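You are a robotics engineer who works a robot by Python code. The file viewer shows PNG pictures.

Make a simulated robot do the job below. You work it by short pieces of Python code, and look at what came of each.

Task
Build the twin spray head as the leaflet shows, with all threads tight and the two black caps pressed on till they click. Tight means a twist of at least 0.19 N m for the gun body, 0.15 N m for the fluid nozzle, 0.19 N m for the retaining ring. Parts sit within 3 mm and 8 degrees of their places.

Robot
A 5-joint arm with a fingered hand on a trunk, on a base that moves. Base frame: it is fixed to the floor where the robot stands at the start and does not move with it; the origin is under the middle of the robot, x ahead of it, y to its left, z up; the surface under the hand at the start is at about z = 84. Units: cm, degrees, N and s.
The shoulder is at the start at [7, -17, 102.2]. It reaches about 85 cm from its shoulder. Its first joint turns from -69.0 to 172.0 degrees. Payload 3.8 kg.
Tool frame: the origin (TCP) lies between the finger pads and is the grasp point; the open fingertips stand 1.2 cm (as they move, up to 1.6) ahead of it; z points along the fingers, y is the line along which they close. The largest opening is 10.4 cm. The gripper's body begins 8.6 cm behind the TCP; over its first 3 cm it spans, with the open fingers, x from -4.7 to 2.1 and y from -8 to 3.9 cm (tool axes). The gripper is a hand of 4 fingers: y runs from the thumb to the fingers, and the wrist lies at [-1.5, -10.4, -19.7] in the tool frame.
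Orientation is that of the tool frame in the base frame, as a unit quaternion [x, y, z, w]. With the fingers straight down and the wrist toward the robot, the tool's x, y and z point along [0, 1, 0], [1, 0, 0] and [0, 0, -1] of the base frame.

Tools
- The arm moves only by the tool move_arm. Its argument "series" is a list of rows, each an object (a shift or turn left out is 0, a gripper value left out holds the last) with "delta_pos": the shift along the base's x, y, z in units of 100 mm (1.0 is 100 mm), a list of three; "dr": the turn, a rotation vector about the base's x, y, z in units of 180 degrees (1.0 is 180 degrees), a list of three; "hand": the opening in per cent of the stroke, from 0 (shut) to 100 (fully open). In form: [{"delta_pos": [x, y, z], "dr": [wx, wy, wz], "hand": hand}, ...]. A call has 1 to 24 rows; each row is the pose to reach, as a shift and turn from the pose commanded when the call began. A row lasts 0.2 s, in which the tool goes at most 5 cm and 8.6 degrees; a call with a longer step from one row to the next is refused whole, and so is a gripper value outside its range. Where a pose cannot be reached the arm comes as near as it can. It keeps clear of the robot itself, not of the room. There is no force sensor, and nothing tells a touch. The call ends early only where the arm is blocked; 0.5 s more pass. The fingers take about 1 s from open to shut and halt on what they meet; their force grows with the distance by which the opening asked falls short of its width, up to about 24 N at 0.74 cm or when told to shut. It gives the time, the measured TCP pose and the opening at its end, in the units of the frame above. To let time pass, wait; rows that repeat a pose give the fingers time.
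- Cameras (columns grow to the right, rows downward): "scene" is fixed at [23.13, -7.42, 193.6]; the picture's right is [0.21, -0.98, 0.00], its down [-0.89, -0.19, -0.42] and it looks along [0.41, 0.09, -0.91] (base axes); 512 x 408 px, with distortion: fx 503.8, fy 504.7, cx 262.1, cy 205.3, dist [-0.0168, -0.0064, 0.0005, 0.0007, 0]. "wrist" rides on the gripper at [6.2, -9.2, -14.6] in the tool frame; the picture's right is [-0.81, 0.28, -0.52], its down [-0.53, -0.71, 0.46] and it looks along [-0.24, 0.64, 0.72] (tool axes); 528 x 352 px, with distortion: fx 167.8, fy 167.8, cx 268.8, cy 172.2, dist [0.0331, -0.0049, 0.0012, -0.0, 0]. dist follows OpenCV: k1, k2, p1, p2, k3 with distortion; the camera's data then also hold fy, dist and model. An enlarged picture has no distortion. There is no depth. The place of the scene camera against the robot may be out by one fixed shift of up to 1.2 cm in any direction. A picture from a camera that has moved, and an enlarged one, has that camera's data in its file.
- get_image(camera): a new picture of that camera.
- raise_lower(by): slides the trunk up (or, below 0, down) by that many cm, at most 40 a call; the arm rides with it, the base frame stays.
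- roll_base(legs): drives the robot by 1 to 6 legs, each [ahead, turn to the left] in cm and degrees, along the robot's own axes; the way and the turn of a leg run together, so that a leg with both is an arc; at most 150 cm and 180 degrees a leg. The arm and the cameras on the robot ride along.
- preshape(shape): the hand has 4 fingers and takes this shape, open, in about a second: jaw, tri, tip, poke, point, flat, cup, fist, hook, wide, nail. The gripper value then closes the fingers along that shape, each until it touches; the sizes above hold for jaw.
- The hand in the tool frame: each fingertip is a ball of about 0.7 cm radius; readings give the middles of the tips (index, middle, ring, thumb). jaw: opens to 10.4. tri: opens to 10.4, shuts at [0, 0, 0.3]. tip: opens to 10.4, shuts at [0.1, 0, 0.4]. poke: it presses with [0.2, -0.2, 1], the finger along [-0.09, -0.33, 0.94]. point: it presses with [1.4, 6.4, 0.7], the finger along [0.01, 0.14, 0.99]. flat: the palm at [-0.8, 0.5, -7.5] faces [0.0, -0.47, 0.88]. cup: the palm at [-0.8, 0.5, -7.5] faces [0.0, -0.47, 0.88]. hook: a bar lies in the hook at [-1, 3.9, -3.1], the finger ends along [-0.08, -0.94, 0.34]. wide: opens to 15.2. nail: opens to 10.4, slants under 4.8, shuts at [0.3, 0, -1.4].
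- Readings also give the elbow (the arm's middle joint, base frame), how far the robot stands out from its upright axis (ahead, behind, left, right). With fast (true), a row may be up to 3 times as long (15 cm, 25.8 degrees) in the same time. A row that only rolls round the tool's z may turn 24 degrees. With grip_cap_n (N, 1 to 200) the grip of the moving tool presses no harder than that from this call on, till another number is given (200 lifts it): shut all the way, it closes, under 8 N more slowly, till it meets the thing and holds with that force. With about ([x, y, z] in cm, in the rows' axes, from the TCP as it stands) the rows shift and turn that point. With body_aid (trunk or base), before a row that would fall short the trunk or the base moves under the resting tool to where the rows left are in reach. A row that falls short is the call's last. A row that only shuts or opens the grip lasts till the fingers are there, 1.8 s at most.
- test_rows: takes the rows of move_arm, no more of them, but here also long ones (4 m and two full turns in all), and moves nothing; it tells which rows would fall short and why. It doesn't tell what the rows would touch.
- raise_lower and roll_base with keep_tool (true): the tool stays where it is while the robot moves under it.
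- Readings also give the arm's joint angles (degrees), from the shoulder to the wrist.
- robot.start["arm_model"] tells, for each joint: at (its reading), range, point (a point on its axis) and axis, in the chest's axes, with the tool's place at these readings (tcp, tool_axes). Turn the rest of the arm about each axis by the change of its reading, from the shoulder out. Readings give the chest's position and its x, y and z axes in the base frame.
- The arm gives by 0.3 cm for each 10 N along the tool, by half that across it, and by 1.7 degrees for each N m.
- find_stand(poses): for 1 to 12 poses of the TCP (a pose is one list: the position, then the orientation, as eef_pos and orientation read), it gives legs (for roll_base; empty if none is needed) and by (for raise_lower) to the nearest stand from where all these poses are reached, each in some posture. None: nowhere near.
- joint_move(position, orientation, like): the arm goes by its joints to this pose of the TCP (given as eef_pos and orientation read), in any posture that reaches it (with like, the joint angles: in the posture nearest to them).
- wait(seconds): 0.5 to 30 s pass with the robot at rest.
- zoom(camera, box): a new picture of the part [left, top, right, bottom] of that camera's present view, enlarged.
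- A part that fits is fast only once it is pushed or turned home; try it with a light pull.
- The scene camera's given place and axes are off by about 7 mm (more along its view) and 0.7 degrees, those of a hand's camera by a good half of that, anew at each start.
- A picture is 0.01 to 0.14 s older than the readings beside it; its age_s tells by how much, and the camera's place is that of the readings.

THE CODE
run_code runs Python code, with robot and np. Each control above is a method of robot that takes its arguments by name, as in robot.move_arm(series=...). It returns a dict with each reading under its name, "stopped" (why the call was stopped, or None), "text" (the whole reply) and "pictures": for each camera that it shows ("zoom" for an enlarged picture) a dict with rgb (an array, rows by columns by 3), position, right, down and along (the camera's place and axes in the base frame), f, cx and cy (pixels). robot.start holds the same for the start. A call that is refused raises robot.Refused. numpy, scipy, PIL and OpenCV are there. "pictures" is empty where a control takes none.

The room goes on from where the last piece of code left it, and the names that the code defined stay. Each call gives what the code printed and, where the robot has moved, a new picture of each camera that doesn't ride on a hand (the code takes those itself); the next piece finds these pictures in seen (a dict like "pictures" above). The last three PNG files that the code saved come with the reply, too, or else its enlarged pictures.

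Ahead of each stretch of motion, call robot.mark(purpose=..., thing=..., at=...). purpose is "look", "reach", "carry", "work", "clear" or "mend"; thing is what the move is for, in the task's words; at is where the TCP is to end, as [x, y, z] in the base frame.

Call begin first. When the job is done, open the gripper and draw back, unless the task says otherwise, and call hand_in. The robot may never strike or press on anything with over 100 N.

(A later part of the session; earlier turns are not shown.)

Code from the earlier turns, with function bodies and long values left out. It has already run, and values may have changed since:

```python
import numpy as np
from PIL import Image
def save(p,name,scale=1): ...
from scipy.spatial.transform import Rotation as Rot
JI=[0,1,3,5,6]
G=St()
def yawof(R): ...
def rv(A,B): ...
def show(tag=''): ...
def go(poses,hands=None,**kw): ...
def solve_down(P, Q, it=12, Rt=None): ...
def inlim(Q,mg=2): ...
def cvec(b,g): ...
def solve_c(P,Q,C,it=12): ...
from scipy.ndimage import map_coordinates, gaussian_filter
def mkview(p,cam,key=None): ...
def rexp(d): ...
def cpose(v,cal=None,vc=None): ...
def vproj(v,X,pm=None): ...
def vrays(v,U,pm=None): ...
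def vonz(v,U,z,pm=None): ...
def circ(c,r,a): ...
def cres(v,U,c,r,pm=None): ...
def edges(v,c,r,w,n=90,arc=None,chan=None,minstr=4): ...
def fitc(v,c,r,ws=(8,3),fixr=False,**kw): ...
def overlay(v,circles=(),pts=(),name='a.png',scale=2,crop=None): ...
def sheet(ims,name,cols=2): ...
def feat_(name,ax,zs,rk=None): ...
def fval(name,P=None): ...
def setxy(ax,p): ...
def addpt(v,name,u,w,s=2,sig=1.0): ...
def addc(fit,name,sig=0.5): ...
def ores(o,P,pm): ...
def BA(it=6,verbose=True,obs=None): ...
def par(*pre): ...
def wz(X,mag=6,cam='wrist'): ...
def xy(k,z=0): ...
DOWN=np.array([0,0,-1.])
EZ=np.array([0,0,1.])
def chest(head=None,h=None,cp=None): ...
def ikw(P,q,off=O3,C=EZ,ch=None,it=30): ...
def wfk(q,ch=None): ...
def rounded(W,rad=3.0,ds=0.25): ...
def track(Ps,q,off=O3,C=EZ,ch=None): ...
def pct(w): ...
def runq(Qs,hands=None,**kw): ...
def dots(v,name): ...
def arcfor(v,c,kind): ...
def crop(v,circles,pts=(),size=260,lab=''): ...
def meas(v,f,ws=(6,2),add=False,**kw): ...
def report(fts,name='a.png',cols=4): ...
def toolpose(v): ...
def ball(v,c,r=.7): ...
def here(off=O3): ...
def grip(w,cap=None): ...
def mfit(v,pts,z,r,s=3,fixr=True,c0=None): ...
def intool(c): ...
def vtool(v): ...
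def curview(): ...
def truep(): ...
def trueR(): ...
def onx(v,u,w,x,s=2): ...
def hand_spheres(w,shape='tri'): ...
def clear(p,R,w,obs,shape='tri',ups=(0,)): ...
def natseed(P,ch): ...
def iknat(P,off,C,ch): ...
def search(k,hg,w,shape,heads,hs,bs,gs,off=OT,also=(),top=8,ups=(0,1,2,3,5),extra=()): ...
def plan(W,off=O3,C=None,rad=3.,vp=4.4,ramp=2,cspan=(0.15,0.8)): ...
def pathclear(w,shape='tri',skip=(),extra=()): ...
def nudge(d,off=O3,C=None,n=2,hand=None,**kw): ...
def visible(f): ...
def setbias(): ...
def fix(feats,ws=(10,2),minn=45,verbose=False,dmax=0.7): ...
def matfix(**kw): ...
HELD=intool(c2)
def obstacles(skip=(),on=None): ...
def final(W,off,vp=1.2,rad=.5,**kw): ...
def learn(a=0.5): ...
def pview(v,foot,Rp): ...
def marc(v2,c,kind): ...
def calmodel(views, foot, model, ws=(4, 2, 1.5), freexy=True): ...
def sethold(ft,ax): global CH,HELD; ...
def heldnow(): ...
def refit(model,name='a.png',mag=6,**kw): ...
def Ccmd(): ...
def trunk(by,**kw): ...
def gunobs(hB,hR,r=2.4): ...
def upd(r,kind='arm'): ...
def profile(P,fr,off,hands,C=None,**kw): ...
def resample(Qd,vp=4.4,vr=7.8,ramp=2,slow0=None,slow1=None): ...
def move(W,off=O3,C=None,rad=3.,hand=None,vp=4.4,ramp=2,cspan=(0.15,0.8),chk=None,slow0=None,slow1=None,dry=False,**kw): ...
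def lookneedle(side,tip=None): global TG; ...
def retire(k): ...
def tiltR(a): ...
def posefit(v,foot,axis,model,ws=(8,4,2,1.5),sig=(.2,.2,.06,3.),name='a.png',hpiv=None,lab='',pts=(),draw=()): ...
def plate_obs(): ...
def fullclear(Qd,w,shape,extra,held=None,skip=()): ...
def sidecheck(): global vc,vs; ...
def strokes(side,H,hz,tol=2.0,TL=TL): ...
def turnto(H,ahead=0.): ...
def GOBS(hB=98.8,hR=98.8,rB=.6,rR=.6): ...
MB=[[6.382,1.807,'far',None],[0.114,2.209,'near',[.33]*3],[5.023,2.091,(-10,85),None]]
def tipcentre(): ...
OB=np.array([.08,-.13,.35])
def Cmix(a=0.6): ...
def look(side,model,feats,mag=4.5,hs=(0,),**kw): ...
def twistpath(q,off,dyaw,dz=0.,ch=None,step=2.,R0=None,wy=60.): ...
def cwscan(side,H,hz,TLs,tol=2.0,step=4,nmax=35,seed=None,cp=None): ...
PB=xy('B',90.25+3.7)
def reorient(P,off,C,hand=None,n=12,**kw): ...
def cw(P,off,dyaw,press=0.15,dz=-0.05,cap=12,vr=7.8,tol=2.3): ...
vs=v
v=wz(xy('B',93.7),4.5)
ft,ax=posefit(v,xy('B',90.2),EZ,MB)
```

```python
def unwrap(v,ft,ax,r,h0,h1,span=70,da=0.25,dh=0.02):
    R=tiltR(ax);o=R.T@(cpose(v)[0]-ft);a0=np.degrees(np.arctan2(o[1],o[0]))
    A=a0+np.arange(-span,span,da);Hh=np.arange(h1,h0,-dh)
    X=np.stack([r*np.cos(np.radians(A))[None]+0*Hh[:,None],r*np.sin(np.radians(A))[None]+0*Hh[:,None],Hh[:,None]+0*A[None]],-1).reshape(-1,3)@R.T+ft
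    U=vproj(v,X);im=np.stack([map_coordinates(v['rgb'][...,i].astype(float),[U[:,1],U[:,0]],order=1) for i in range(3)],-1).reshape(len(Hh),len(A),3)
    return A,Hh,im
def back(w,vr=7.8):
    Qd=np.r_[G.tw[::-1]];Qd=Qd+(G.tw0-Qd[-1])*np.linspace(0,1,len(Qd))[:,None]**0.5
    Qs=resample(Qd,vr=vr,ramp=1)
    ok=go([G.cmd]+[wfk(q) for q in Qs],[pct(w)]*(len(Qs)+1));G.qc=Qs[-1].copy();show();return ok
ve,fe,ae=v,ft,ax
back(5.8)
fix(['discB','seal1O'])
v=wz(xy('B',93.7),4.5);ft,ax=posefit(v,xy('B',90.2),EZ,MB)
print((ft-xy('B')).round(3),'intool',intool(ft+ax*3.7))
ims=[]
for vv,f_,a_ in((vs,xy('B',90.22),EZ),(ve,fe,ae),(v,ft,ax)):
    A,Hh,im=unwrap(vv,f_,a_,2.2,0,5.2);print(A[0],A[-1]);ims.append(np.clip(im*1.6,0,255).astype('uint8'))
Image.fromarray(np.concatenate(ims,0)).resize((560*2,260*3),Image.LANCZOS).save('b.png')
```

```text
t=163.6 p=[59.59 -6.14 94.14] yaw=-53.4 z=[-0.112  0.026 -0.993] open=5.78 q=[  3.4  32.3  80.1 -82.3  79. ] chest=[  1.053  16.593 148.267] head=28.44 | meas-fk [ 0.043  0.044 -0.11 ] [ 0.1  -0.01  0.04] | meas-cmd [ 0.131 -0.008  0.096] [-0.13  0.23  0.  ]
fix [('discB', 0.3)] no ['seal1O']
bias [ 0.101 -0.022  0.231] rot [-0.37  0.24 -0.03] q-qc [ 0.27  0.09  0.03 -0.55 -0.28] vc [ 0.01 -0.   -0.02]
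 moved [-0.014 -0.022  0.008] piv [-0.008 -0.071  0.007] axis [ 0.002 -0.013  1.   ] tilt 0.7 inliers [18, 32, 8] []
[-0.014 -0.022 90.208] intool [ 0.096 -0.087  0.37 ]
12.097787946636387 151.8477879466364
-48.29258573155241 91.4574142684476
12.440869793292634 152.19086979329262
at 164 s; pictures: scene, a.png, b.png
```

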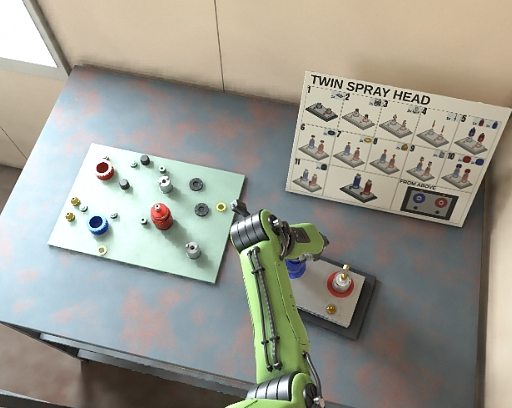

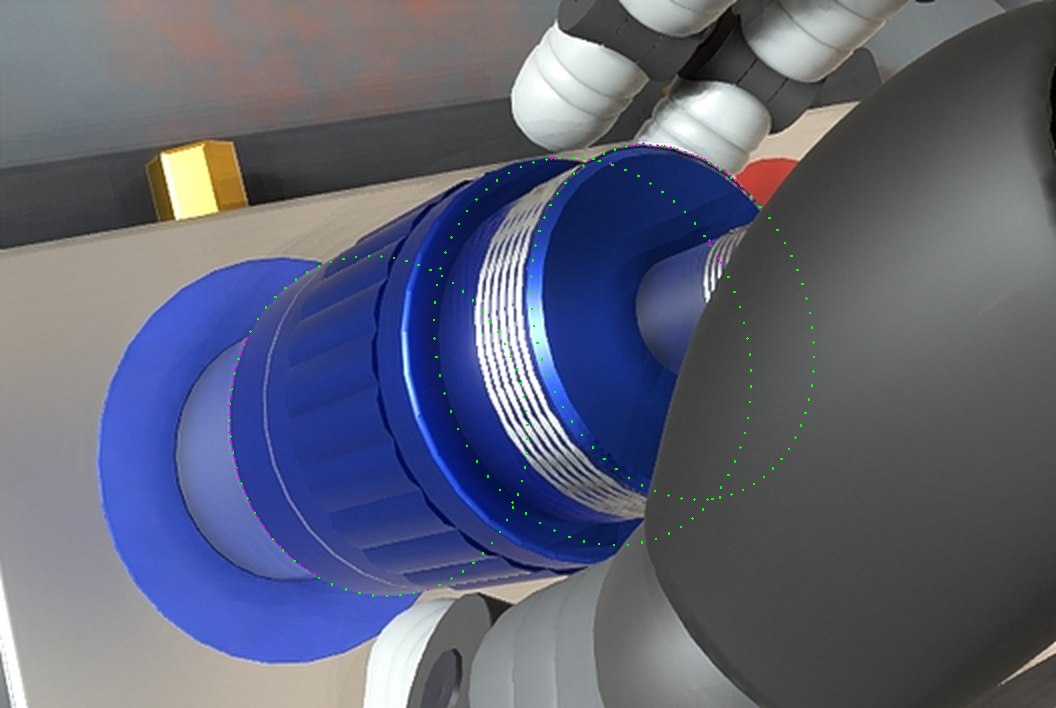

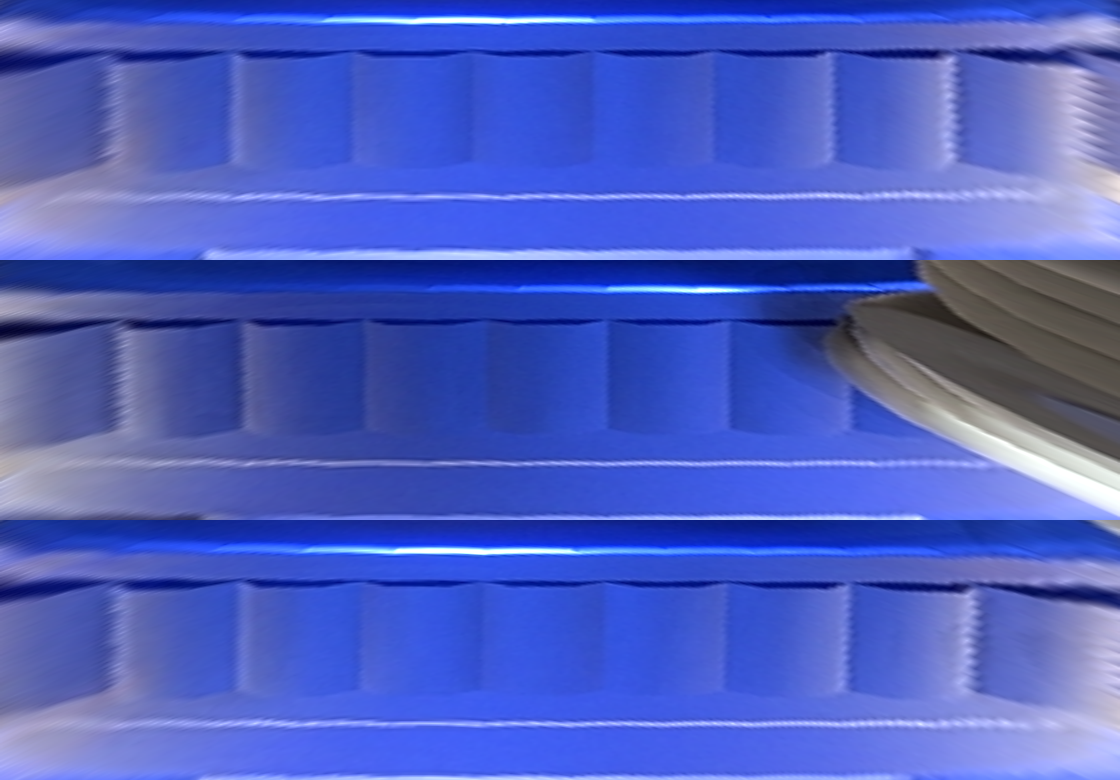

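```python
def phase(v,ft,ax,r=2.2,h0=2.2,h1=4.0,N=24,a=(-45,25)):
    A,Hh,im=unwrap(v,ft,ax,r,h0,h1);a0=A.mean();p=im.mean(0)
    g=np.linalg.norm(np.gradient(gaussian_filter(p,(1.5,0)),axis=0),axis=1);m=(A>a0+a[0])&(A<a0+a[1]);w=np.hanning(m.sum())**.5
    g=g[m]**2;g=g/ (gaussian_filter(g,30)+1e-6);z=np.sum(w*(g-np.average(g,weights=w))*np.exp(1j*np.radians(A[m]*N)))
    return round((np.degrees(np.angle(z))/N)%(360/N),1),round(abs(z)/np.sum(w*g),2)
print([phase(*t) for t in((vs,xy('B',90.22),EZ),(ve,fe,ae),(v,ft,ax))])
ZB=90.21
def lookbody(side,z,feats,name='a.png'):
    fix(feats)
    v=wz(xy(side,z+3.5),4.5);ft,ax=posefit(v,xy(side,z),EZ,MB,name=name,sig=(.03,.03,.2,2.))
    print('   foot',(ft-xy(side)).round(3),'intool',intool(ft+ax*3.7).round(2),'phase',phase(v,ft,ax),'yaw',round(yawof(trueR()),1));G.v=v;return ft,ax
lookbody('B',ZB,[])
cw(xy('B',ZB+3.7),OB,-55.5,press=.25)
ft,ax=lookbody('B',ZB,['discB'],'b.png')
back(5.8)
ft,ax=lookbody('B',ZB,['discB'])
```

```text
[(np.float64(11.0), np.float64(0.59)), (np.float64(12.5), np.float64(0.62)), (np.float64(12.7), np.float64(0.57))]
fix [('discB', 0.3)] no []
bias [ 0.101 -0.022  0.231] rot [-0.37  0.24 -0.03] q-qc [ 0.27  0.09  0.03 -0.55 -0.28] vc [ 0.01 -0.   -0.02]
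 moved [-0.002  0.007  0.095] piv [-0.008 -0.001  0.095] axis [-0.002 -0.002  1.   ] tilt 0.2 inliers [18, 32, 7] []
   foot [-0.002  0.007 90.305] intool [ 0.13 -0.15  0.27] phase (np.float64(12.6), np.float64(0.56)) yaw -53.4
stroke -51.8 -> -107.3 res 1.6 0.6 rows 9
 t=166.7 p=[59.49 -6.07 93.97] yaw=-107.5 z=[-0.04   0.093 -0.995] open=3.58 q=[  21.1   28.1   56.7 -101.1  119. ] chest=[  1.092  16.575 148.264] head=28.45 | meas-fk [-0.011  0.059 -0.021] [ 0.11  0.02 -0.08] | meas-cmd [ 0.138 -0.01   0.247] [-0.02 -0.12 -0.19]
fix [('discB', 0.2)] no []
bias [ 0.101 -0.044  0.309] rot [-0.1  -0.04 -0.15] q-qc [ 0.02  0.15  0.43 -0.41  0.08] vc [ 0.01 -0.03 -0.03]
 moved [-0.003 -0.003  0.053] piv [-0.011  0.009  0.052] axis [-0.002  0.003  1.   ] tilt 0.2 inliers [18, 29, 10] []
   foot [-0.003 -0.003 90.263] intool [ 0.04 -0.18  0.08] phase (np.float64(6.1), np.float64(0.55)) yaw -107.4
 t=169.8 p=[59.64 -6.21 94.27] yaw=-53.6 z=[-0.113  0.024 -0.993] open=5.85 q=[  3.6  32.3  80.  -82.4  79.1] chest=[  1.08   16.575 148.261] head=28.44 | meas-fk [-0.04  -0.032 -0.047] [-0.11  0.13 -0.01] | meas-cmd [ 0.128 -0.058  0.232] [-0.28  0.3  -0.24]
fix [('discB', 0.3)] no []
bias [0.128 0.01  0.254] rot [-0.18  0.29 -0.28] q-qc [ 0.47  0.09 -0.07 -0.65 -0.18] vc [-0.04  0.04 -0.04]
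 moved [0.001 0.003 0.071] piv [-0.001 -0.006  0.071] axis [-0.    -0.002  1.   ] tilt 0.1 inliers [16, 32, 6] []
   foot [ 0.001  0.003 90.281] intool [ 0.07 -0.17  0.32] phase (np.float64(6.2), np.float64(0.59)) yaw -53.7
at 170 s; pictures: scene, b.png, a.png
```

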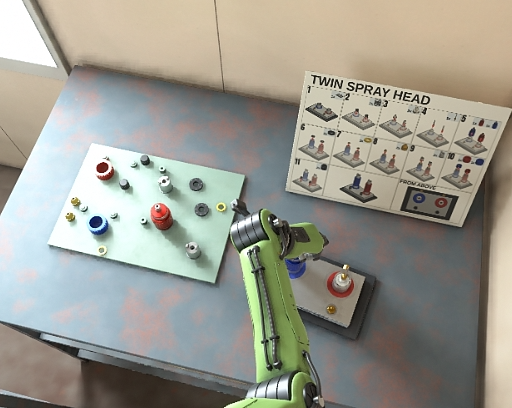

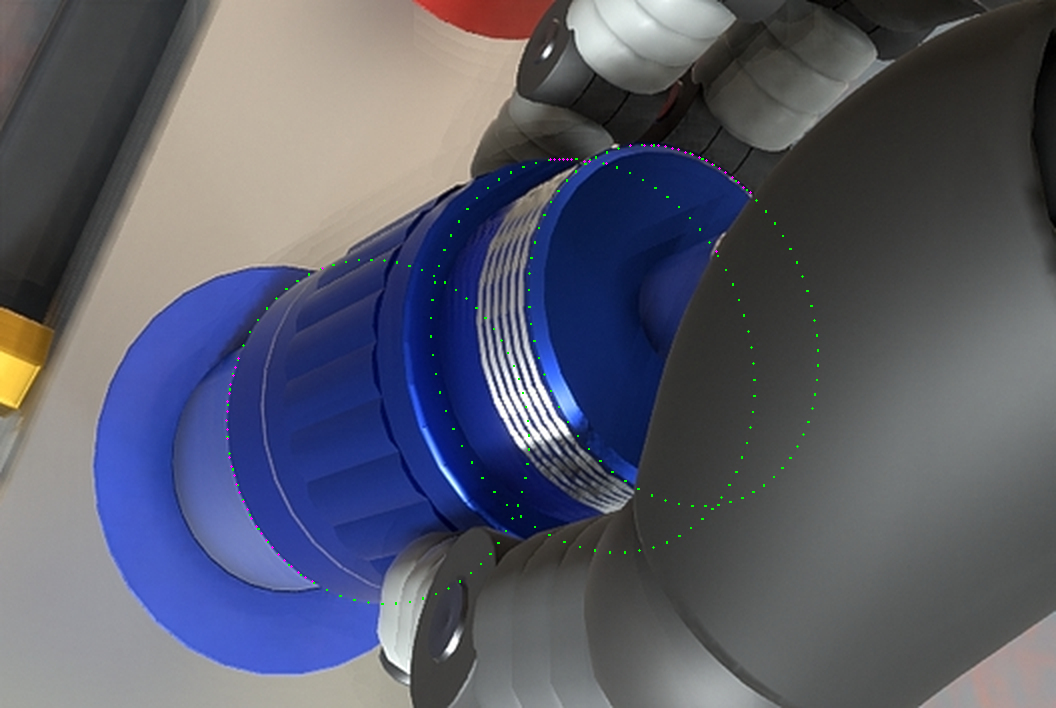

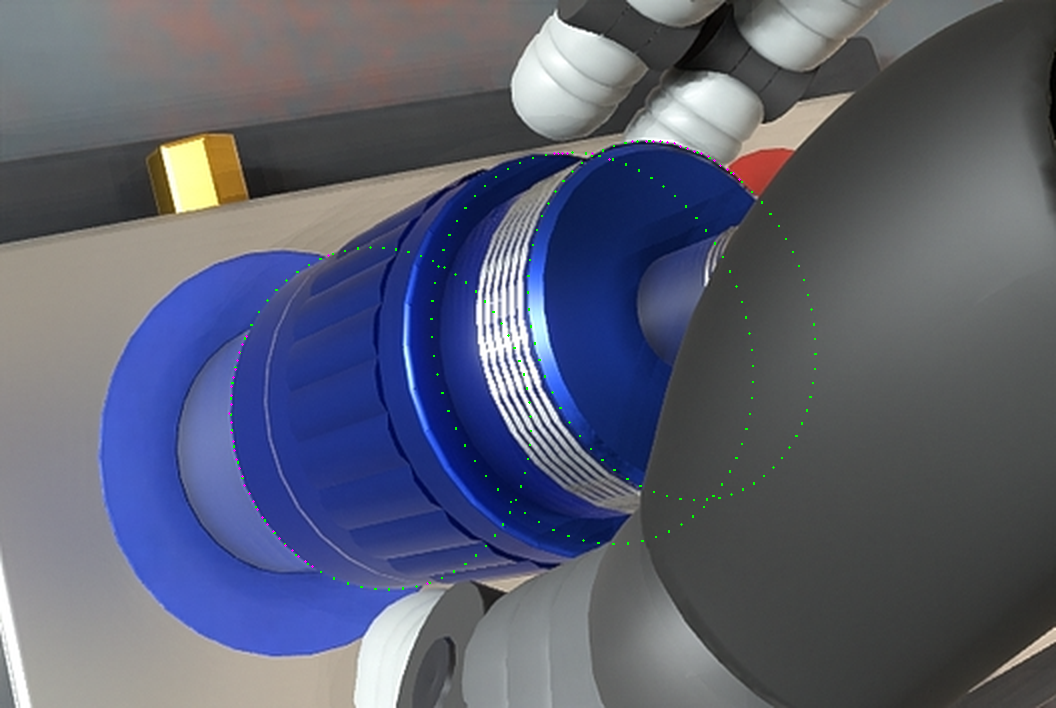

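```python
def wrap(a,p=15): return (a+p/2)%p-p/2
S=dict(tot=-110.,ph=6.2,z=90.28)
def cyc(side,feats,dyaw=-60,press=.22,cap=12,lag=2.7,goback=True):
    y0=yawof(trueR())
    cw(xy(side,S['z']+3.65),OB,dyaw,press=press,cap=cap)
    ft,ax=lookbody(side,S['z'],feats,'b.png');ph=phase(G.v,ft,ax)[0];ex=yawof(trueR())-y0+lag;d=wrap(ph-S['ph']-ex)
    print('>>> expected',round(ex,1),'deviation',round(d,1),'yaw lag',rv(trueR(),G.cmd[1]).round(2),rv(G.R,G.cmd[1]).round(2),'z',ft[2].round(3))
    S['ph']=ph;S['tot']+=ex+d
    if abs(d)>2.2 or not goback: return False
    back(5.8);ft,ax=lookbody(side,S['z'],feats);S['z']=ft[2];S['ph']=phase(G.v,ft,ax)[0];print('>>>',S);return True
for i in range(3):
    if not cyc('B',['discB']): break
```

```text
stroke -52.0 -> -112.1 res 1.6 1.4 rows 10
 t=173.4 p=[59.41 -6.04 94.13] yaw=-112.4 z=[-0.035  0.08  -0.996] open=3.63 q=[  23.2   27.8   53.4 -102.2  122.7] chest=[  1.065  16.577 148.258] head=28.44 | meas-fk [-0.023  0.088  0.078] [-0.02 -0.1  -0.05] | meas-cmd [0.093 0.038 0.379] [-0.15 -0.14 -0.28]
fix [('discB', 0.2)] no []
bias [0.158 0.018 0.432] rot [-0.09 -0.09 -0.28] q-qc [ 0.18  0.16  0.22 -0.48  0.08] vc [ 0.   -0.03 -0.01]
 moved [-0.015 -0.    -0.031] piv [ 0.     0.004 -0.031] axis [0.004 0.001 1.   ] tilt 0.2 inliers [20, 31, 10] []
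   foot [-0.015 -0.    90.249] intool [ 0.05 -0.12  0.24] phase (np.float64(9.7), np.float64(0.56)) yaw -112.4
>>> expected -56.0 deviation -0.5 yaw lag [-0.09 -0.09 -0.28] [-0.15 -0.14 -0.28] z 90.249
 t=176.8 p=[59.64 -6.16 94.28] yaw=-53.5 z=[-0.109  0.025 -0.994] open=5.74 q=[  3.5  32.3  79.9 -82.2  79.2] chest=[  1.062  16.582 148.266] head=28.44 | meas-fk [0.019 0.064 0.055] [-0.05 -0.05  0.12] | meas-cmd [ 0.157 -0.005  0.248] [-0.21  0.08 -0.14]
fix [('discB', 0.3)] no []
bias [ 0.199 -0.022  0.298] rot [-0.16  0.18 -0.26] q-qc [ 0.37  0.09 -0.17 -0.45 -0.08] vc [-0.03  0.03 -0.1 ]
 moved [-0.002  0.008  0.008] piv [ 0.005 -0.006  0.008] axis [ 0.002 -0.004  1.   ] tilt 0.2 inliers [20, 32, 6] []
   foot [-0.002  0.008 90.288] intool [ 0.06 -0.22  0.36] phase (np.float64(9.5), np.float64(0.57)) yaw -53.6
>>> {'tot': np.float64(-166.5), 'ph': np.float64(9.5), 'z': np.float64(90.28844497745315)}
stroke -51.7 -> -111.8 res 1.6 1.4 rows 10
 t=180.4 p=[59.43 -6.12 93.99] yaw=-111.9 z=[-0.036  0.084 -0.996] open=3.6 q=[  22.9   27.8   53.8 -102.1  122.5] chest=[  1.048  16.582 148.255] head=28.44 | meas-fk [ 0.056  0.002 -0.009] [0.2  0.02 0.04] | meas-cmd [ 0.18  -0.075  0.274] [ 0.06 -0.08 -0.13]
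fix [('discB', 0.3)] no []
bias [ 0.105 -0.066  0.411] rot [-0.08 -0.02 -0.16] q-qc [ 0.11  0.18  0.3  -0.42  0.06] vc [ 0.11 -0.01  0.06]
 moved [-0.022 -0.004 -0.083] piv [ 0.001 -0.004 -0.083] axis [0.006 0.    1.   ] tilt 0.3 inliers [16, 32, 9] []
   foot [-0.022 -0.004 90.205] intool [ 0.13 -0.21  0.23] phase (np.float64(13.2), np.float64(0.55)) yaw -112.0
>>> expected -55.6 deviation -0.7 yaw lag [-0.08 -0.02 -0.16] [ 0.06 -0.08 -0.13] z 90.205
 t=183.9 p=[59.59 -6.17 94.18] yaw=-53.8 z=[-0.108  0.028 -0.994] open=5.86 q=[  3.3  32.4  80.  -82.2  79.4] chest=[  1.053  16.573 148.271] head=28.44 | meas-fk [ 0.056  0.191 -0.032] [ 0.18 -0.08  0.02] | meas-cmd [ 0.124 -0.019  0.151] [-0.07  0.01 -0.36]
fix [('discB', 0.3)] no []
bias [ 0.151 -0.077  0.219] rot [-0.17  0.06 -0.48] q-qc [ 0.17  0.19 -0.07 -0.45  0.12] vc [-0.01 -0.03 -0.03]
 moved [-0.004 -0.007 -0.072] piv [ 0.005 -0.008 -0.072] axis [ 0.002 -0.     1.   ] tilt 0.1 inliers [20, 31, 8] []
   foot [-0.004 -0.007 90.216] intool [ 0.14 -0.24  0.34] phase (np.float64(12.9), np.float64(0.57)) yaw -53.9
>>> {'tot': np.float64(-222.8), 'ph': np.float64(12.9), 'z': np.float64(90.21612110102646)}
stroke -51.2 -> -111.2 res 1.7 1.2 rows 10
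 t=187.2 p=[59.33 -6.03 94.09] yaw=-111.2 z=[-0.041  0.083 -0.996] open=3.59 q=[  22.8   27.8   54.  -102.2  121.9] chest=[  1.065  16.582 148.285] head=28.44 | meas-fk [-0.     0.055  0.048] [ 0.01 -0.06  0.21] | meas-cmd [ 0.041 -0.046  0.367] [-0.16  0.17  0.05]
fix [('discB', 0.3)] no []
bias [ 0.021 -0.118  0.392] rot [-0.17  0.27 -0.19] q-qc [ 0.14  0.19  0.22 -0.65 -0.12] vc [0.02 0.01 0.04]
 moved [-0.003  0.001 -0.013] piv [-0.006  0.012 -0.013] axis [-0.001  0.003  1.   ] tilt 0.2 inliers [20, 30, 13] []
   foot [-0.003  0.001 90.203] intool [ 0.17 -0.24  0.22] phase (np.float64(1.7), np.float64(0.57)) yaw -111.5
>>> expected -54.9 deviation -1.3 yaw lag [-0.17  0.27 -0.19] [-0.16  0.17  0.05] z 90.203
 t=190.5 p=[59.58 -6.11 94.31] yaw=-53.6 z=[-0.112  0.027 -0.993] open=5.74 q=[  3.4  32.4  80.3 -82.5  79.3] chest=[  1.075  16.583 148.294] head=28.44 | meas-fk [-0.045  0.113 -0.106] [0.09 0.18 0.05] | meas-cmd [0.096 0.04  0.251] [-0.14  0.23 -0.25]
fix [('discB', 0.2)] no []
bias [ 0.135 -0.045  0.344] rot [-0.29  0.16 -0.38] q-qc [ 0.27  0.19  0.23 -0.75  0.02] vc [ 0.02 -0.09  0.05]
 moved [-0.006  0.001 -0.001] piv [-0.    -0.003 -0.001] axis [ 0.001 -0.001  1.   ] tilt 0.1 inliers [21, 31, 8] []
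   foot [-0.006  0.001 90.215] intool [ 0.13 -0.21  0.5 ] phase (np.float64(1.5), np.float64(0.59)) yaw -53.8
>>> {'tot': np.float64(-279.0), 'ph': np.float64(1.5), 'z': np.float64(90.21491968498422)}
at 190 s; pictures: scene, b.png, a.png
```

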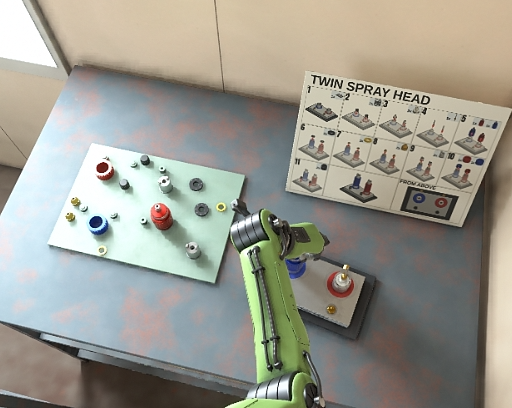

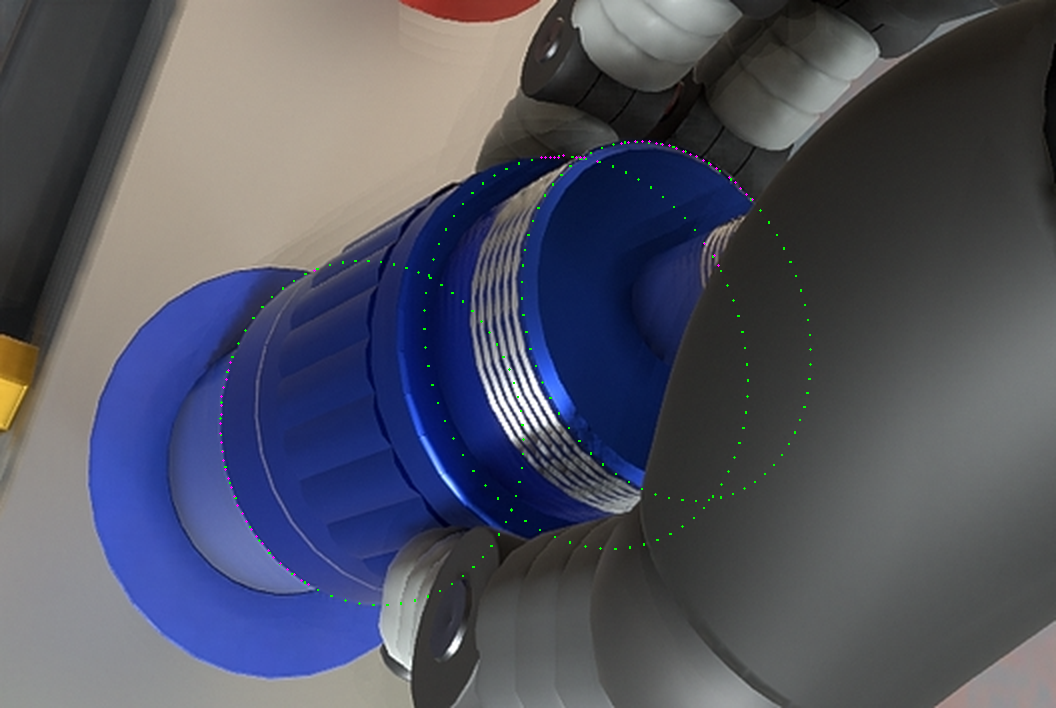

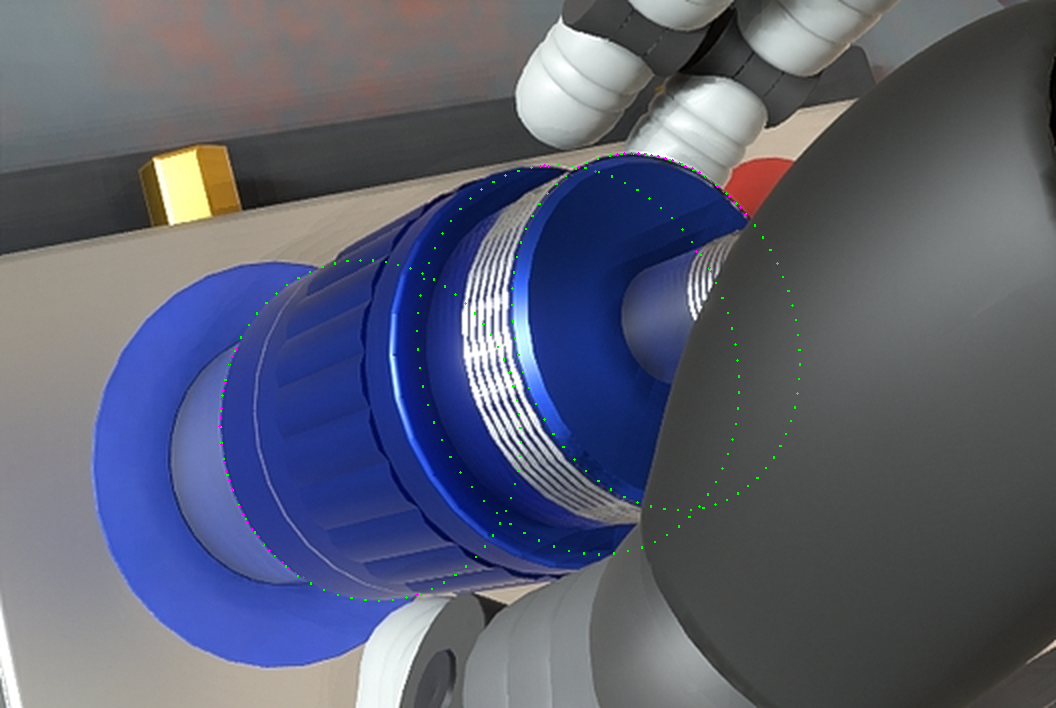

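```python
for i in range(4):
    if not cyc('B',['discB'],lag=2.0): break
```

```text
stroke -50.8 -> -110.9 res 1.7 1.1 rows 10
 t=194.0 p=[59.47 -5.92 94.11] yaw=-111.1 z=[-0.037  0.084 -0.996] open=3.76 q=[  22.9   27.9   53.9 -101.8  121.5] chest=[  1.047  16.583 148.299] head=28.44 | meas-fk [-0.043  0.211  0.02 ] [-0.06 -0.11 -0.12] | meas-cmd [0.165 0.095 0.514] [-0.19 -0.06 -0.24]
fix [('discB', 0.3)] no []
bias [ 0.054 -0.081  0.55 ] rot [-0.03  0.05 -0.22] q-qc [ 0.35  0.29  0.24 -0.68 -0.22] vc [ 0.02 -0.06  0.04]
 moved [-0.011 -0.008 -0.046] piv [-0.001  0.004 -0.046] axis [0.003 0.003 1.   ] tilt 0.2 inliers [14, 32, 9] []
   foot [-0.011 -0.008 90.169] intool [ 0.13 -0.2   0.28] phase (np.float64(4.9), np.float64(0.55)) yaw -111.1
>>> expected -55.3 deviation -1.3 yaw lag [-0.03  0.05 -0.22] [-0.19 -0.06 -0.24] z 90.169
 t=197.5 p=[59.65 -6.2  94.36] yaw=-53.7 z=[-0.109  0.025 -0.994] open=5.73 q=[  3.3  32.4  80.3 -82.4  79.5] chest=[  1.038  16.57  148.297] head=28.44 | meas-fk [ 0.098  0.059 -0.005] [-0.03  0.12  0.06] | meas-cmd [ 0.185 -0.052  0.287] [-0.22  0.09 -0.36]
fix [('discB', 0.3)] no []
bias [ 0.17  -0.027  0.326] rot [-0.2   0.06 -0.47] q-qc [ 0.17  0.19  0.23 -0.65  0.22] vc [-0.05 -0.01 -0.02]
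 moved [-0.004  0.002 -0.025] piv [ 0.01  -0.002 -0.025] axis [ 0.004 -0.001  1.   ] tilt 0.2 inliers [21, 30, 7] []
   foot [-0.004  0.002 90.19 ] intool [ 0.12 -0.19  0.52] phase (np.float64(4.7), np.float64(0.6)) yaw -53.9
>>> {'tot': np.float64(-335.6), 'ph': np.float64(4.7), 'z': np.float64(90.18975693485783)}
stroke -50.8 -> -110.8 res 1.7 1.1 rows 10
 t=201.0 p=[59.42 -6.16 94.21] yaw=-110.9 z=[-0.039  0.086 -0.995] open=3.56 q=[  22.9   27.9   53.7 -101.8  121.3] chest=[  1.023  16.595 148.296] head=28.44 | meas-fk [0.03  0.012 0.193] [ 0.08 -0.3   0.03] | meas-cmd [ 0.148 -0.129  0.621] [-0.07  0.03 -0.04]
fix [('discB', 0.3)] no []
bias [ 0.114 -0.138  0.58 ] rot [-0.07  0.25 -0.18] q-qc [ 0.35  0.29  0.06 -0.72 -0.39] vc [0.02 0.02 0.02]
 moved [ 0.005  0.002 -0.018] piv [-0.003  0.011 -0.019] axis [-0.002  0.002  1.   ] tilt 0.2 inliers [16, 30, 6] []
   foot [ 0.005  0.002 90.171] intool [ 0.08 -0.27  0.31] phase (np.float64(10.2), np.float64(0.57)) yaw -111.0
>>> expected -55.2 deviation 0.7 yaw lag [-0.07  0.25 -0.18] [-0.07  0.03 -0.04] z 90.171
 t=204.5 p=[59.43 -6.11 94.27] yaw=-53.7 z=[-0.103  0.027 -0.994] open=5.89 q=[  3.   32.4  80.6 -82.2  79.7] chest=[  1.012  16.597 148.291] head=28.44 | meas-fk [-0.021  0.078 -0.05 ] [-0.02 -0.01  0.06] | meas-cmd [-0.012  0.026  0.2  ] [-0.11 -0.24 -0.26]
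fix [('discB', 0.3)] no []
bias [ 0.029 -0.041  0.228] rot [-0.1  -0.11 -0.35] q-qc [-0.13  0.19  0.53 -0.45  0.42] vc [ 0.03 -0.06  0.03]
 moved [-0.002 -0.002 -0.035] piv [ 0.006 -0.002 -0.035] axis [0.002 0.    1.   ] tilt 0.1 inliers [22, 30, 13] []
   foot [-0.002 -0.002 90.155] intool [ 0.24 -0.11  0.44] phase (np.float64(10.1), np.float64(0.61)) yaw -53.7
>>> {'tot': np.float64(-390.1), 'ph': np.float64(10.1), 'z': np.float64(90.15496240593203)}
stroke -51.0 -> -111.0 res 1.8 1.0 rows 10
 t=207.7 p=[59.48 -6.   94.05] yaw=-111.2 z=[-0.044  0.09  -0.995] open=3.75 q=[  23.2   27.7   53.2 -101.7  121.5] chest=[  0.99   16.603 148.288] head=28.44 | meas-fk [ 0.119 -0.031  0.142] [ 0.1  -0.04 -0.06] | meas-cmd [0.07  0.015 0.398] [ 0.05  0.37 -0.2 ]
fix [('discB', 0.3)] no []
bias [-0.043  0.045  0.403] rot [-0.03  0.4  -0.32] q-qc [ 0.22  0.05  0.11 -0.74 -0.17] vc [-0.03 -0.1   0.01]
 moved [ 0.008 -0.001 -0.002] piv [ 0.005  0.007 -0.002] axis [-0.001  0.002  1.   ] tilt 0.1 inliers [20, 32, 10] []
   foot [ 0.008 -0.001 90.153] intool [ 0.18 -0.1   0.2 ] phase (np.float64(14.4), np.float64(0.57)) yaw -111.3
>>> expected -55.6 deviation -0.1 yaw lag [-0.03  0.4  -0.32] [ 0.05  0.37 -0.2 ] z 90.153
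 t=211.2 p=[59.55 -6.13 94.2 ] yaw=-53.6 z=[-0.108  0.028 -0.994] open=5.67 q=[  3.2  32.3  80.4 -82.3  79.5] chest=[  0.995  16.603 148.294] head=28.44 | meas-fk [ 0.102 -0.011 -0.095] [0.   0.06 0.05] | meas-cmd [ 0.141 -0.002  0.138] [-0.07  0.01 -0.26]
fix [('discB', 0.2)] no []
bias [ 0.077 -0.009  0.241] rot [-0.06 -0.04 -0.36] q-qc [ 0.07  0.09  0.33 -0.55  0.22] vc [-0.01  0.04  0.01]
 moved [-0.008 -0.011 -0.035] piv [-0.001 -0.012 -0.035] axis [ 0.002 -0.     1.   ] tilt 0.1 inliers [20, 30, 8] []
   foot [-0.008 -0.011 90.12 ] intool [ 0.2  -0.08  0.48] phase (np.float64(14.5), np.float64(0.6)) yaw -53.7
>>> {'tot': np.float64(-445.8), 'ph': np.float64(14.5), 'z': np.float64(90.11984953201136)}
stroke -51.0 -> -111.1 res 1.7 1.1 rows 10
 t=214.4 p=[59.52 -6.   93.93] yaw=-111.2 z=[-0.036  0.088 -0.995] open=3.61 q=[  23.2   27.7   53.1 -101.3  121.8] chest=[  1.007  16.602 148.301] head=28.44 | meas-fk [ 0.024 -0.014  0.076] [ 0.01 -0.09  0.07] | meas-cmd [0.152 0.046 0.326] [-0.02 -0.09 -0.15]
fix [('discB', 0.4)] no []
bias [0.114 0.026 0.374] rot [-0.06  0.06 -0.26] q-qc [ 0.24  0.05  0.12 -0.43  0.08] vc [ 0.05 -0.    0.02]
 moved [ 0.001 -0.002  0.007] piv [-0.001  0.005  0.007] axis [-0.     0.002  1.   ] tilt 0.1 inliers [19, 31, 6] []
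   foot [ 0.001 -0.002 90.127] intool [ 0.04 -0.1   0.16] phase (np.float64(5.2), np.float64(0.57)) yaw -111.3
>>> expected -55.6 deviation 1.3 yaw lag [-0.06  0.06 -0.26] [-0.02 -0.09 -0.15] z 90.127
 t=217.9 p=[59.61 -6.09 94.39] yaw=-53.4 z=[-0.112  0.026 -0.993] open=5.74 q=[  3.4  32.3  80.2 -82.4  79.2] chest=[  1.028  16.613 148.293] head=28.44 | meas-fk [0.079 0.045 0.071] [0.04 0.08 0.21] | meas-cmd [0.185 0.04  0.315] [-0.13  0.23  0.  ]
fix [('discB', 0.2)] no []
bias [ 0.179 -0.006  0.235] rot [-0.25  0.16 -0.2 ] q-qc [ 0.27  0.09  0.13 -0.65 -0.08] vc [ 0.1  -0.02  0.03]
 moved [-0.005 -0.004 -0.015] piv [-0.008 -0.005 -0.015] axis [-0.001 -0.     1.   ] tilt 0.0 inliers [19, 30, 8] []
   foot [-0.005 -0.004 90.105] intool [ 0.11 -0.16  0.51] phase (np.float64(5.4), np.float64(0.6)) yaw -53.6
>>> {'tot': np.float64(-500.1), 'ph': np.float64(5.4), 'z': np.float64(90.10481669829224)}
at 218 s; pictures: scene, b.png, a.png
```

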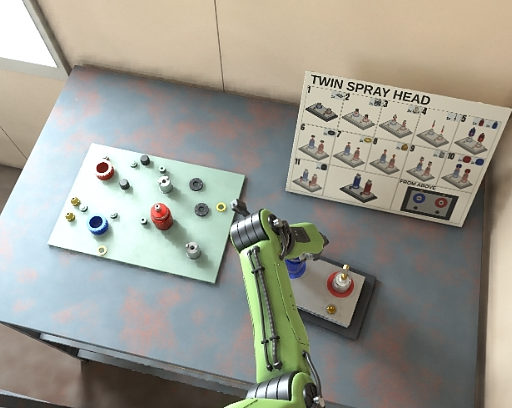

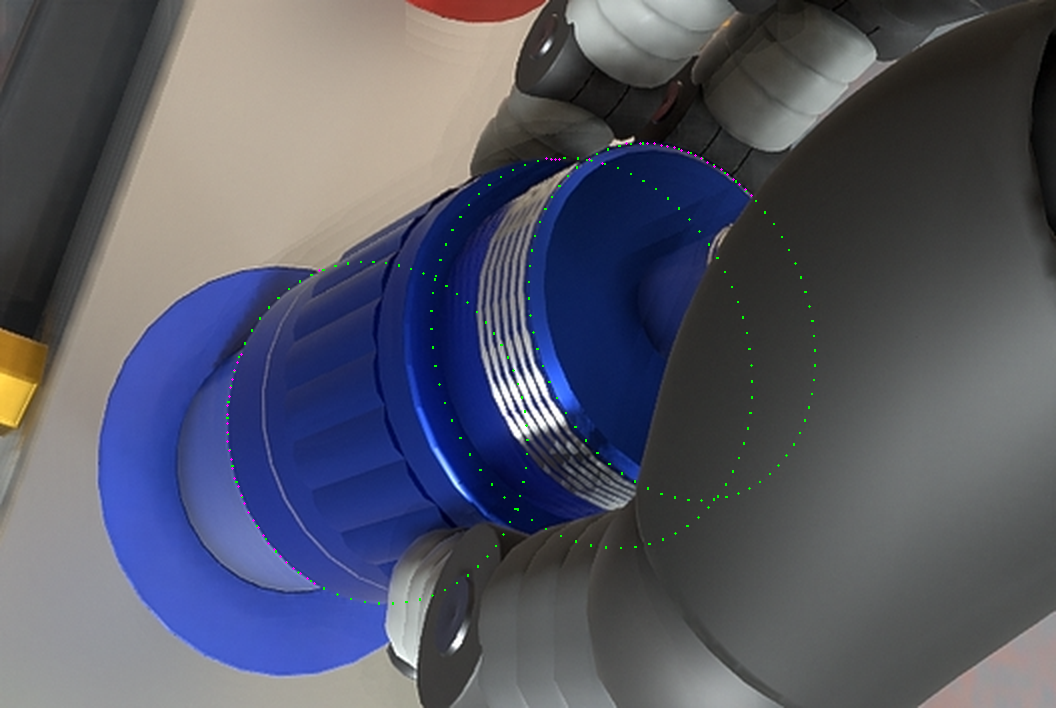

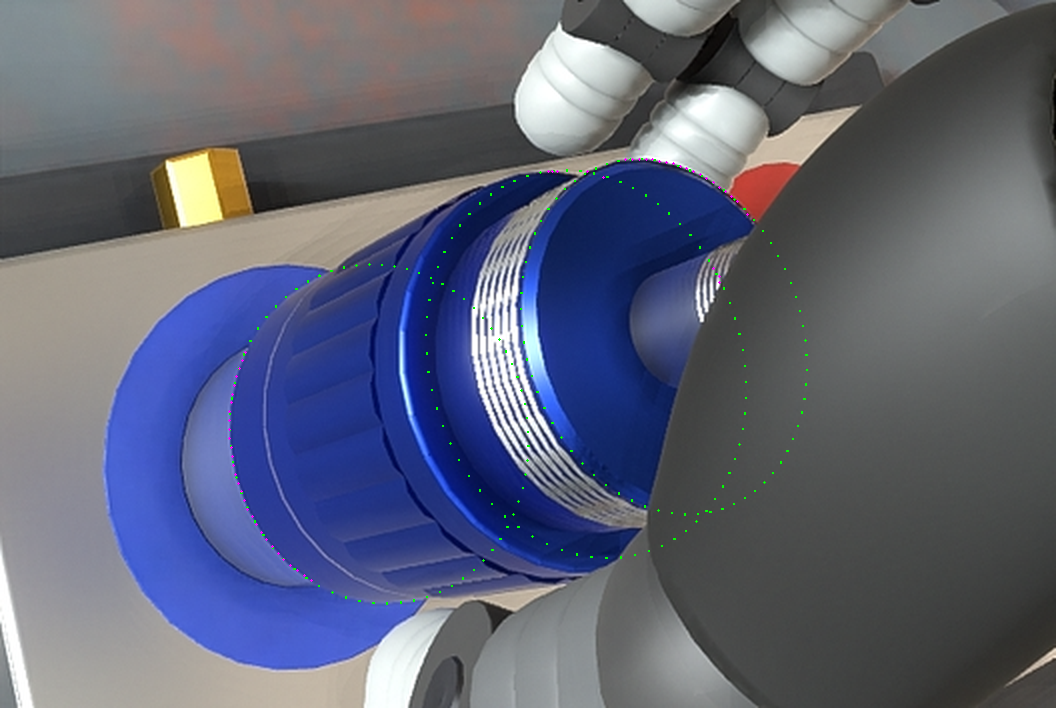

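```python
def back(w,vr=7.8,qend=None):
    Qd=np.r_[G.tw[::-1]];qend=G.tw0 if qend is None else qend;Qd=Qd+(qend-Qd[-1])*np.linspace(0,1,len(Qd))[:,None]**0.5
    Qs=resample(Qd,vr=vr,ramp=1)
    ok=go([G.cmd]+[wfk(q) for q in Qs],[pct(w)]*(len(Qs)+1));G.qc=Qs[-1].copy();return ok
def cyc(side,feats,dyaw=-60,press=.15,cap=12,lag=2.0,goback=True):
    y0=yawof(trueR());C=G.cmd[1].T@DOWN;G.bias=S['b'].copy()
    cw(xy(side,S['z']+3.65),OB,dyaw,press=press,cap=cap)
    ft,ax=lookbody(side,S['z'],feats,'b.png');ph=phase(G.v,ft,ax)[0];ex=yawof(trueR())-y0+lag;d=wrap(ph-S['ph']-ex)
    print('>>> expected',round(ex,1),'deviation',round(d,1),'yaw lag',rv(trueR(),G.cmd[1]).round(2),rv(G.R,G.cmd[1]).round(2),'z',ft[2].round(3))
    S['ph']=ph;S['tot']+=ex+d
    if abs(d)>2.5 or not goback: return False
    back(5.6,qend=ikw(xy(side,ft[2]+3.65)-S['b'],G.tw0,OB,C)[0]);ft,ax=lookbody(side,S['z'],feats);S['z']=ft[2];S['ph']=phase(G.v,ft,ax)[0];S['b']=S['b']*.7+.3*G.bias;print('>>>',S);return True
S['b']=np.array([.11,-.03,.26])
import io,contextlib
def quiet(f,*a,keep=('>>>','!!','STOP'),**k):
    b=io.StringIO()
    try:
        with contextlib.redirect_stdout(b): r=f(*a,**k)
    finally:
        G.out=b.getvalue()
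        for l in G.out.splitlines():
            if any(s in l for s in keep): print(l)
    return r
for i in range(4):
    if not quiet(cyc,'B',['discB']): break
show()
```

```text
>>> expected -56.0 deviation 1.1 yaw lag [-0.13  0.01 -0.36] [-0.02  0.04 -0.35] z 90.082
>>> {'tot': np.float64(-555.0), 'ph': np.float64(8.5), 'z': np.float64(90.06153472125368), 'b': array([ 0.125, -0.021,  0.241])}
>>> expected -57.2 deviation 0.9 yaw lag [-0.09  0.02 -0.21] [ 0.05 -0.09 -0.12] z 90.054
>>> {'tot': np.float64(-611.3), 'ph': np.float64(12.2), 'z': np.float64(90.10054308491286), 'b': array([0.129, 0.004, 0.266])}
>>> expected -57.4 deviation -1.8 yaw lag [ 0.09 -0.   -0.34] [-0.02 -0.07 -0.23] z 90.048
>>> {'tot': np.float64(-670.5), 'ph': np.float64(12.2), 'z': np.float64(90.06261351038864), 'b': array([0.126, 0.016, 0.272])}
>>> expected -57.4 deviation 1.8 yaw lag [ 0.04  0.   -0.32] [ 0.2   0.   -0.31] z 90.028
>>> {'tot': np.float64(-726.1), 'ph': np.float64(0.5), 'z': np.float64(90.04815287541126), 'b': array([0.118, 0.022, 0.293])}
 t=245.1 p=[59.64 -6.06 94.  ] yaw=-51.6 z=[-0.109  0.023 -0.994] open=5.65 q=[  3.   32.3  80.1 -80.9  77.9] chest=[  1.147  16.568 148.291] head=28.44 | meas-fk [-0.069  0.097 -0.063] [0.08 0.02 0.14] | meas-cmd [0.152 0.042 0.251] [-0.1   0.05 -0.02]
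at 245 s; pictures: scene, b.png, a.png
```

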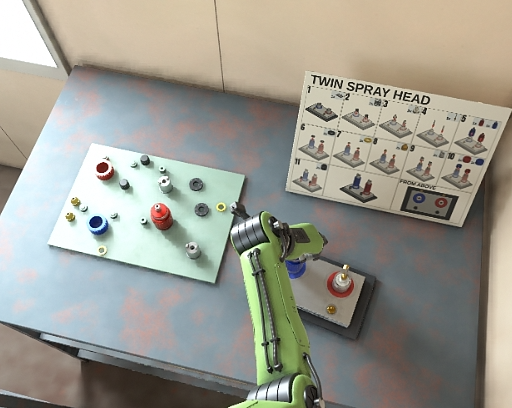

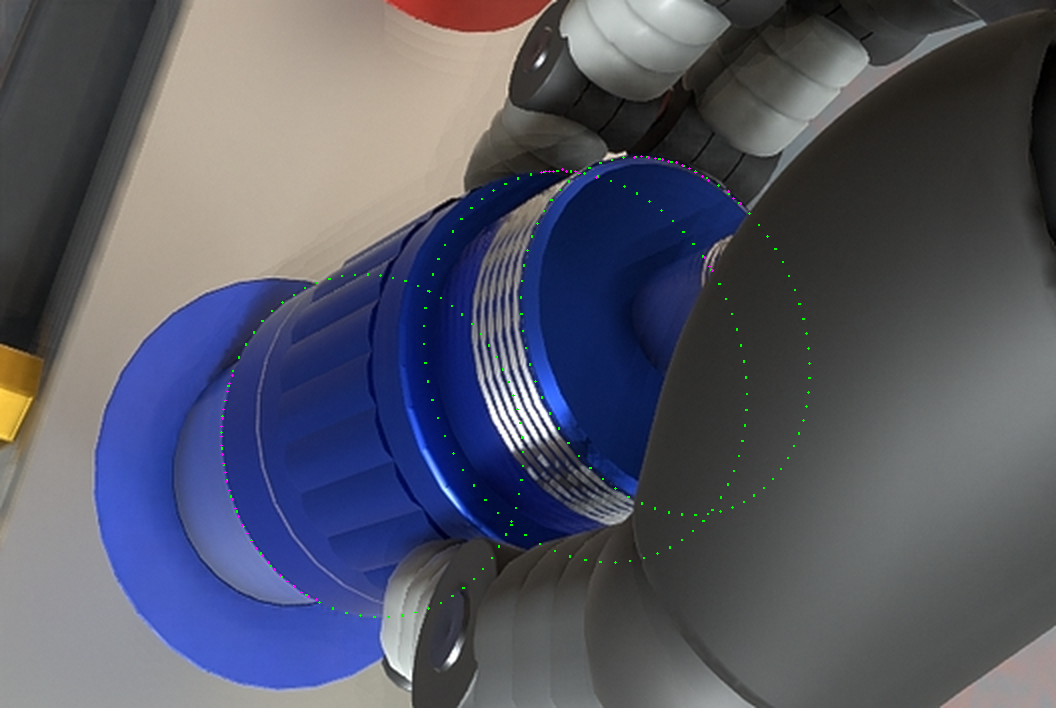

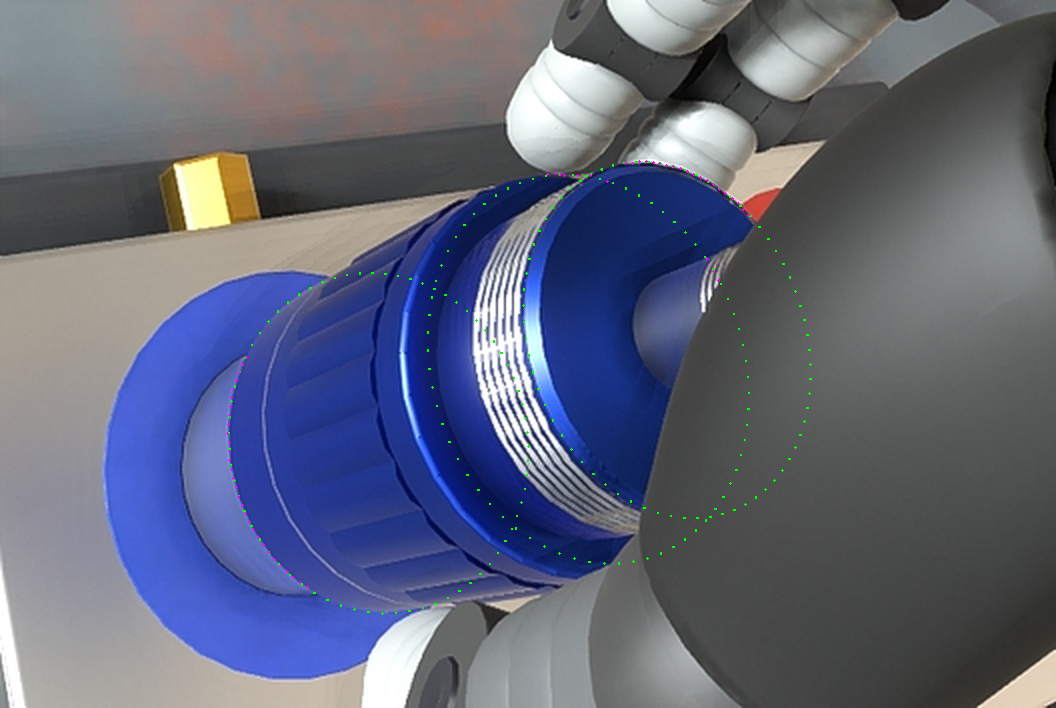

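```python
print(G.log[-1].keys())
for i,l in enumerate(G.log[-32:]):
    R_=Rot.from_quat(l['orientation']).as_matrix();T=np.array(l['fingertips'])[[0,1,3]]
    if l['opening']<4.5: print(round(l['time_s'],1),round(yawof(R_),1),l['opening'],T.ravel().round(2),np.array(l['joint angles'])[JI])
print(G.st['text'])
```

```text
dict_keys(['stopped', 'time_s', 'eef_pos', 'orientation', 'opening', 'shape', 'fingertips', 'joint angles', 'elbow', "joints allow a turn about the tool's z of", 'trunk travel left (down, up)', 'robot x, y, heading', 'stands out', 'chest position', 'chest axes'])
151.3 -40.8 3.61 [ 0.91  2.49  0.41 -0.86  2.33  0.36  0.08 -2.73  0.28] [ -5.1  35.4  88.7 -72.   76.4]
152.9 -37.6 3.62 [ 0.91  2.49  0.41 -0.86  2.33  0.36  0.08 -2.73  0.28] [ -5.5  35.1  87.  -68.1  73.9]
153.7 -36.7 3.7 [ 0.91  2.49  0.41 -0.92  2.44  0.4   0.08 -2.73  0.28] [ -5.6  35.1  86.7 -67.1  73.3]
154.4 -37.6 4.01 [ 0.86  2.73  0.33 -0.9   2.65  0.38  0.03 -3.04  0.29] [ -5.8  35.2  87.2 -67.9  74.3]
160.1 -116.3 3.65 [ 0.9   2.46  0.38 -0.94  2.43  0.34 -0.1  -2.7   0.36] [  25.6   27.5   49.4 -102.5  125.4]
166.7 -107.5 3.58 [ 0.9   2.44  0.46 -0.93  2.24  0.35  0.02 -2.91  0.29] [  21.1   28.1   56.7 -101.1  119. ]
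173.4 -112.4 3.63 [ 1.04  2.41  0.37 -0.98  2.38  0.4  -0.01 -2.87  0.25] [  23.2   27.8   53.4 -102.2  122.7]
180.4 -111.9 3.6 [ 0.92  2.4   0.43 -0.87  2.27  0.35 -0.15 -2.91  0.34] [  22.9   27.8   53.8 -102.1  122.5]
187.2 -111.2 3.59 [ 0.94  2.28  0.44 -0.97  2.18  0.38  0.08 -2.85  0.28] [  22.8   27.8   54.  -102.2  121.9]
194.0 -111.1 3.76 [ 0.92  2.34  0.33 -0.93  2.3   0.33  0.04 -2.9   0.32] [  22.9   27.9   53.9 -101.8  121.5]
201.0 -110.9 3.56 [ 0.94  2.29  0.33 -0.91  2.18  0.42 -0.13 -2.84  0.29] [  22.9   27.9   53.7 -101.8  121.3]
207.7 -111.2 3.75 [ 0.99  2.54  0.43 -0.88  2.38  0.35  0.09 -2.89  0.28] [  23.2   27.7   53.2 -101.7  121.5]
214.4 -111.2 3.61 [ 0.91  2.35  0.46 -0.94  2.43  0.43 -0.09 -2.78  0.28] [  23.2   27.7   53.1 -101.3  121.8]
221.0 -111.6 3.55 [ 1.    2.41  0.43 -0.92  2.41  0.43 -0.12 -2.84  0.24] [  23.1   27.8   53.5 -101.8  122. ]
227.6 -111.6 3.68 [ 0.92  2.31  0.36 -0.89  2.3   0.32 -0.07 -2.73  0.39] [  22.9   27.7   53.5 -101.6  122.2]
234.5 -111.8 3.66 [ 0.91  2.47  0.44 -0.9   2.37  0.39 -0.07 -2.86  0.31] [  23.2   27.7   53.2 -101.7  122.3]
241.7 -111.7 3.63 [ 0.92  2.43  0.43 -0.82  2.37  0.4  -0.03 -2.78  0.31] [  23.2   27.7   53.1 -101.5  122.1]
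time_s: 245.1
eef_pos: [59.64, -6.06, 94.0]
orientation: [0.944, 0.327, -0.048, -0.029]
opening: 5.65
shape: tri
fingertips: [[0.95, 3.57, 0.33], [-0.8, 3.58, 0.39], [-2.44, -0.72, -5.58], [-0.03, -3.64, 0.34]]
joint angles: [3.0, 32.3, 0.0, 80.1, 0.0, -80.9, 77.9]
elbow: [27.72, -8.78, 119.71]
joints allow a turn about the tool's z of: [0.0, 0.0]
trunk travel left (down, up): [-93.5, 0.5]
robot x, y, heading: [1.2, 16.53, 28.4]
stands out: [48.2, 27.2, 30.9, 55.0]
chest position: [1.15, 16.57, 148.29]
chest axes: [[0.8793, 0.4763, 0.0], [-0.4763, 0.8793, 0.0002], [0.0001, -0.0002, 1.0]]
at 245 s; pictures: none, as the robot has not moved
```

```python
print(S['ph'])
ok=quiet(cyc,'B',['discB'],dyaw=-55.5,keep=('>>>','!!','STOP','stroke','foot'))
print(ok,G.st['fingertips'],G.st['opening'])
```

```text
0.5
stroke -50.9 -> -106.4 res 1.7 0.5 rows 9
   foot [-0.02  -0.002 89.973] intool [ 0.06 -0.17  0.23] phase (np.float64(6.9), np.float64(0.51)) yaw -107.0
>>> expected -53.3 deviation -0.3 yaw lag [-0.06  0.09 -0.54] [-0.14 -0.01 -0.44] z 89.973
   foot [ 0.008 -0.002 89.993] intool [ 0.12 -0.19  0.17] phase (np.float64(7.0), np.float64(0.6)) yaw -51.6
>>> {'tot': np.float64(-779.7), 'ph': np.float64(7.0), 'z': np.float64(89.9926205932423), 'b': array([0.117, 0.001, 0.261])}
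True [[0.88, 3.48, 0.39], [-0.79, 3.51, 0.4], [-2.6, -0.59, -5.53], [0.02, -3.64, 0.24]] 5.6
at 252 s; pictures: scene, b.png, a.png
```

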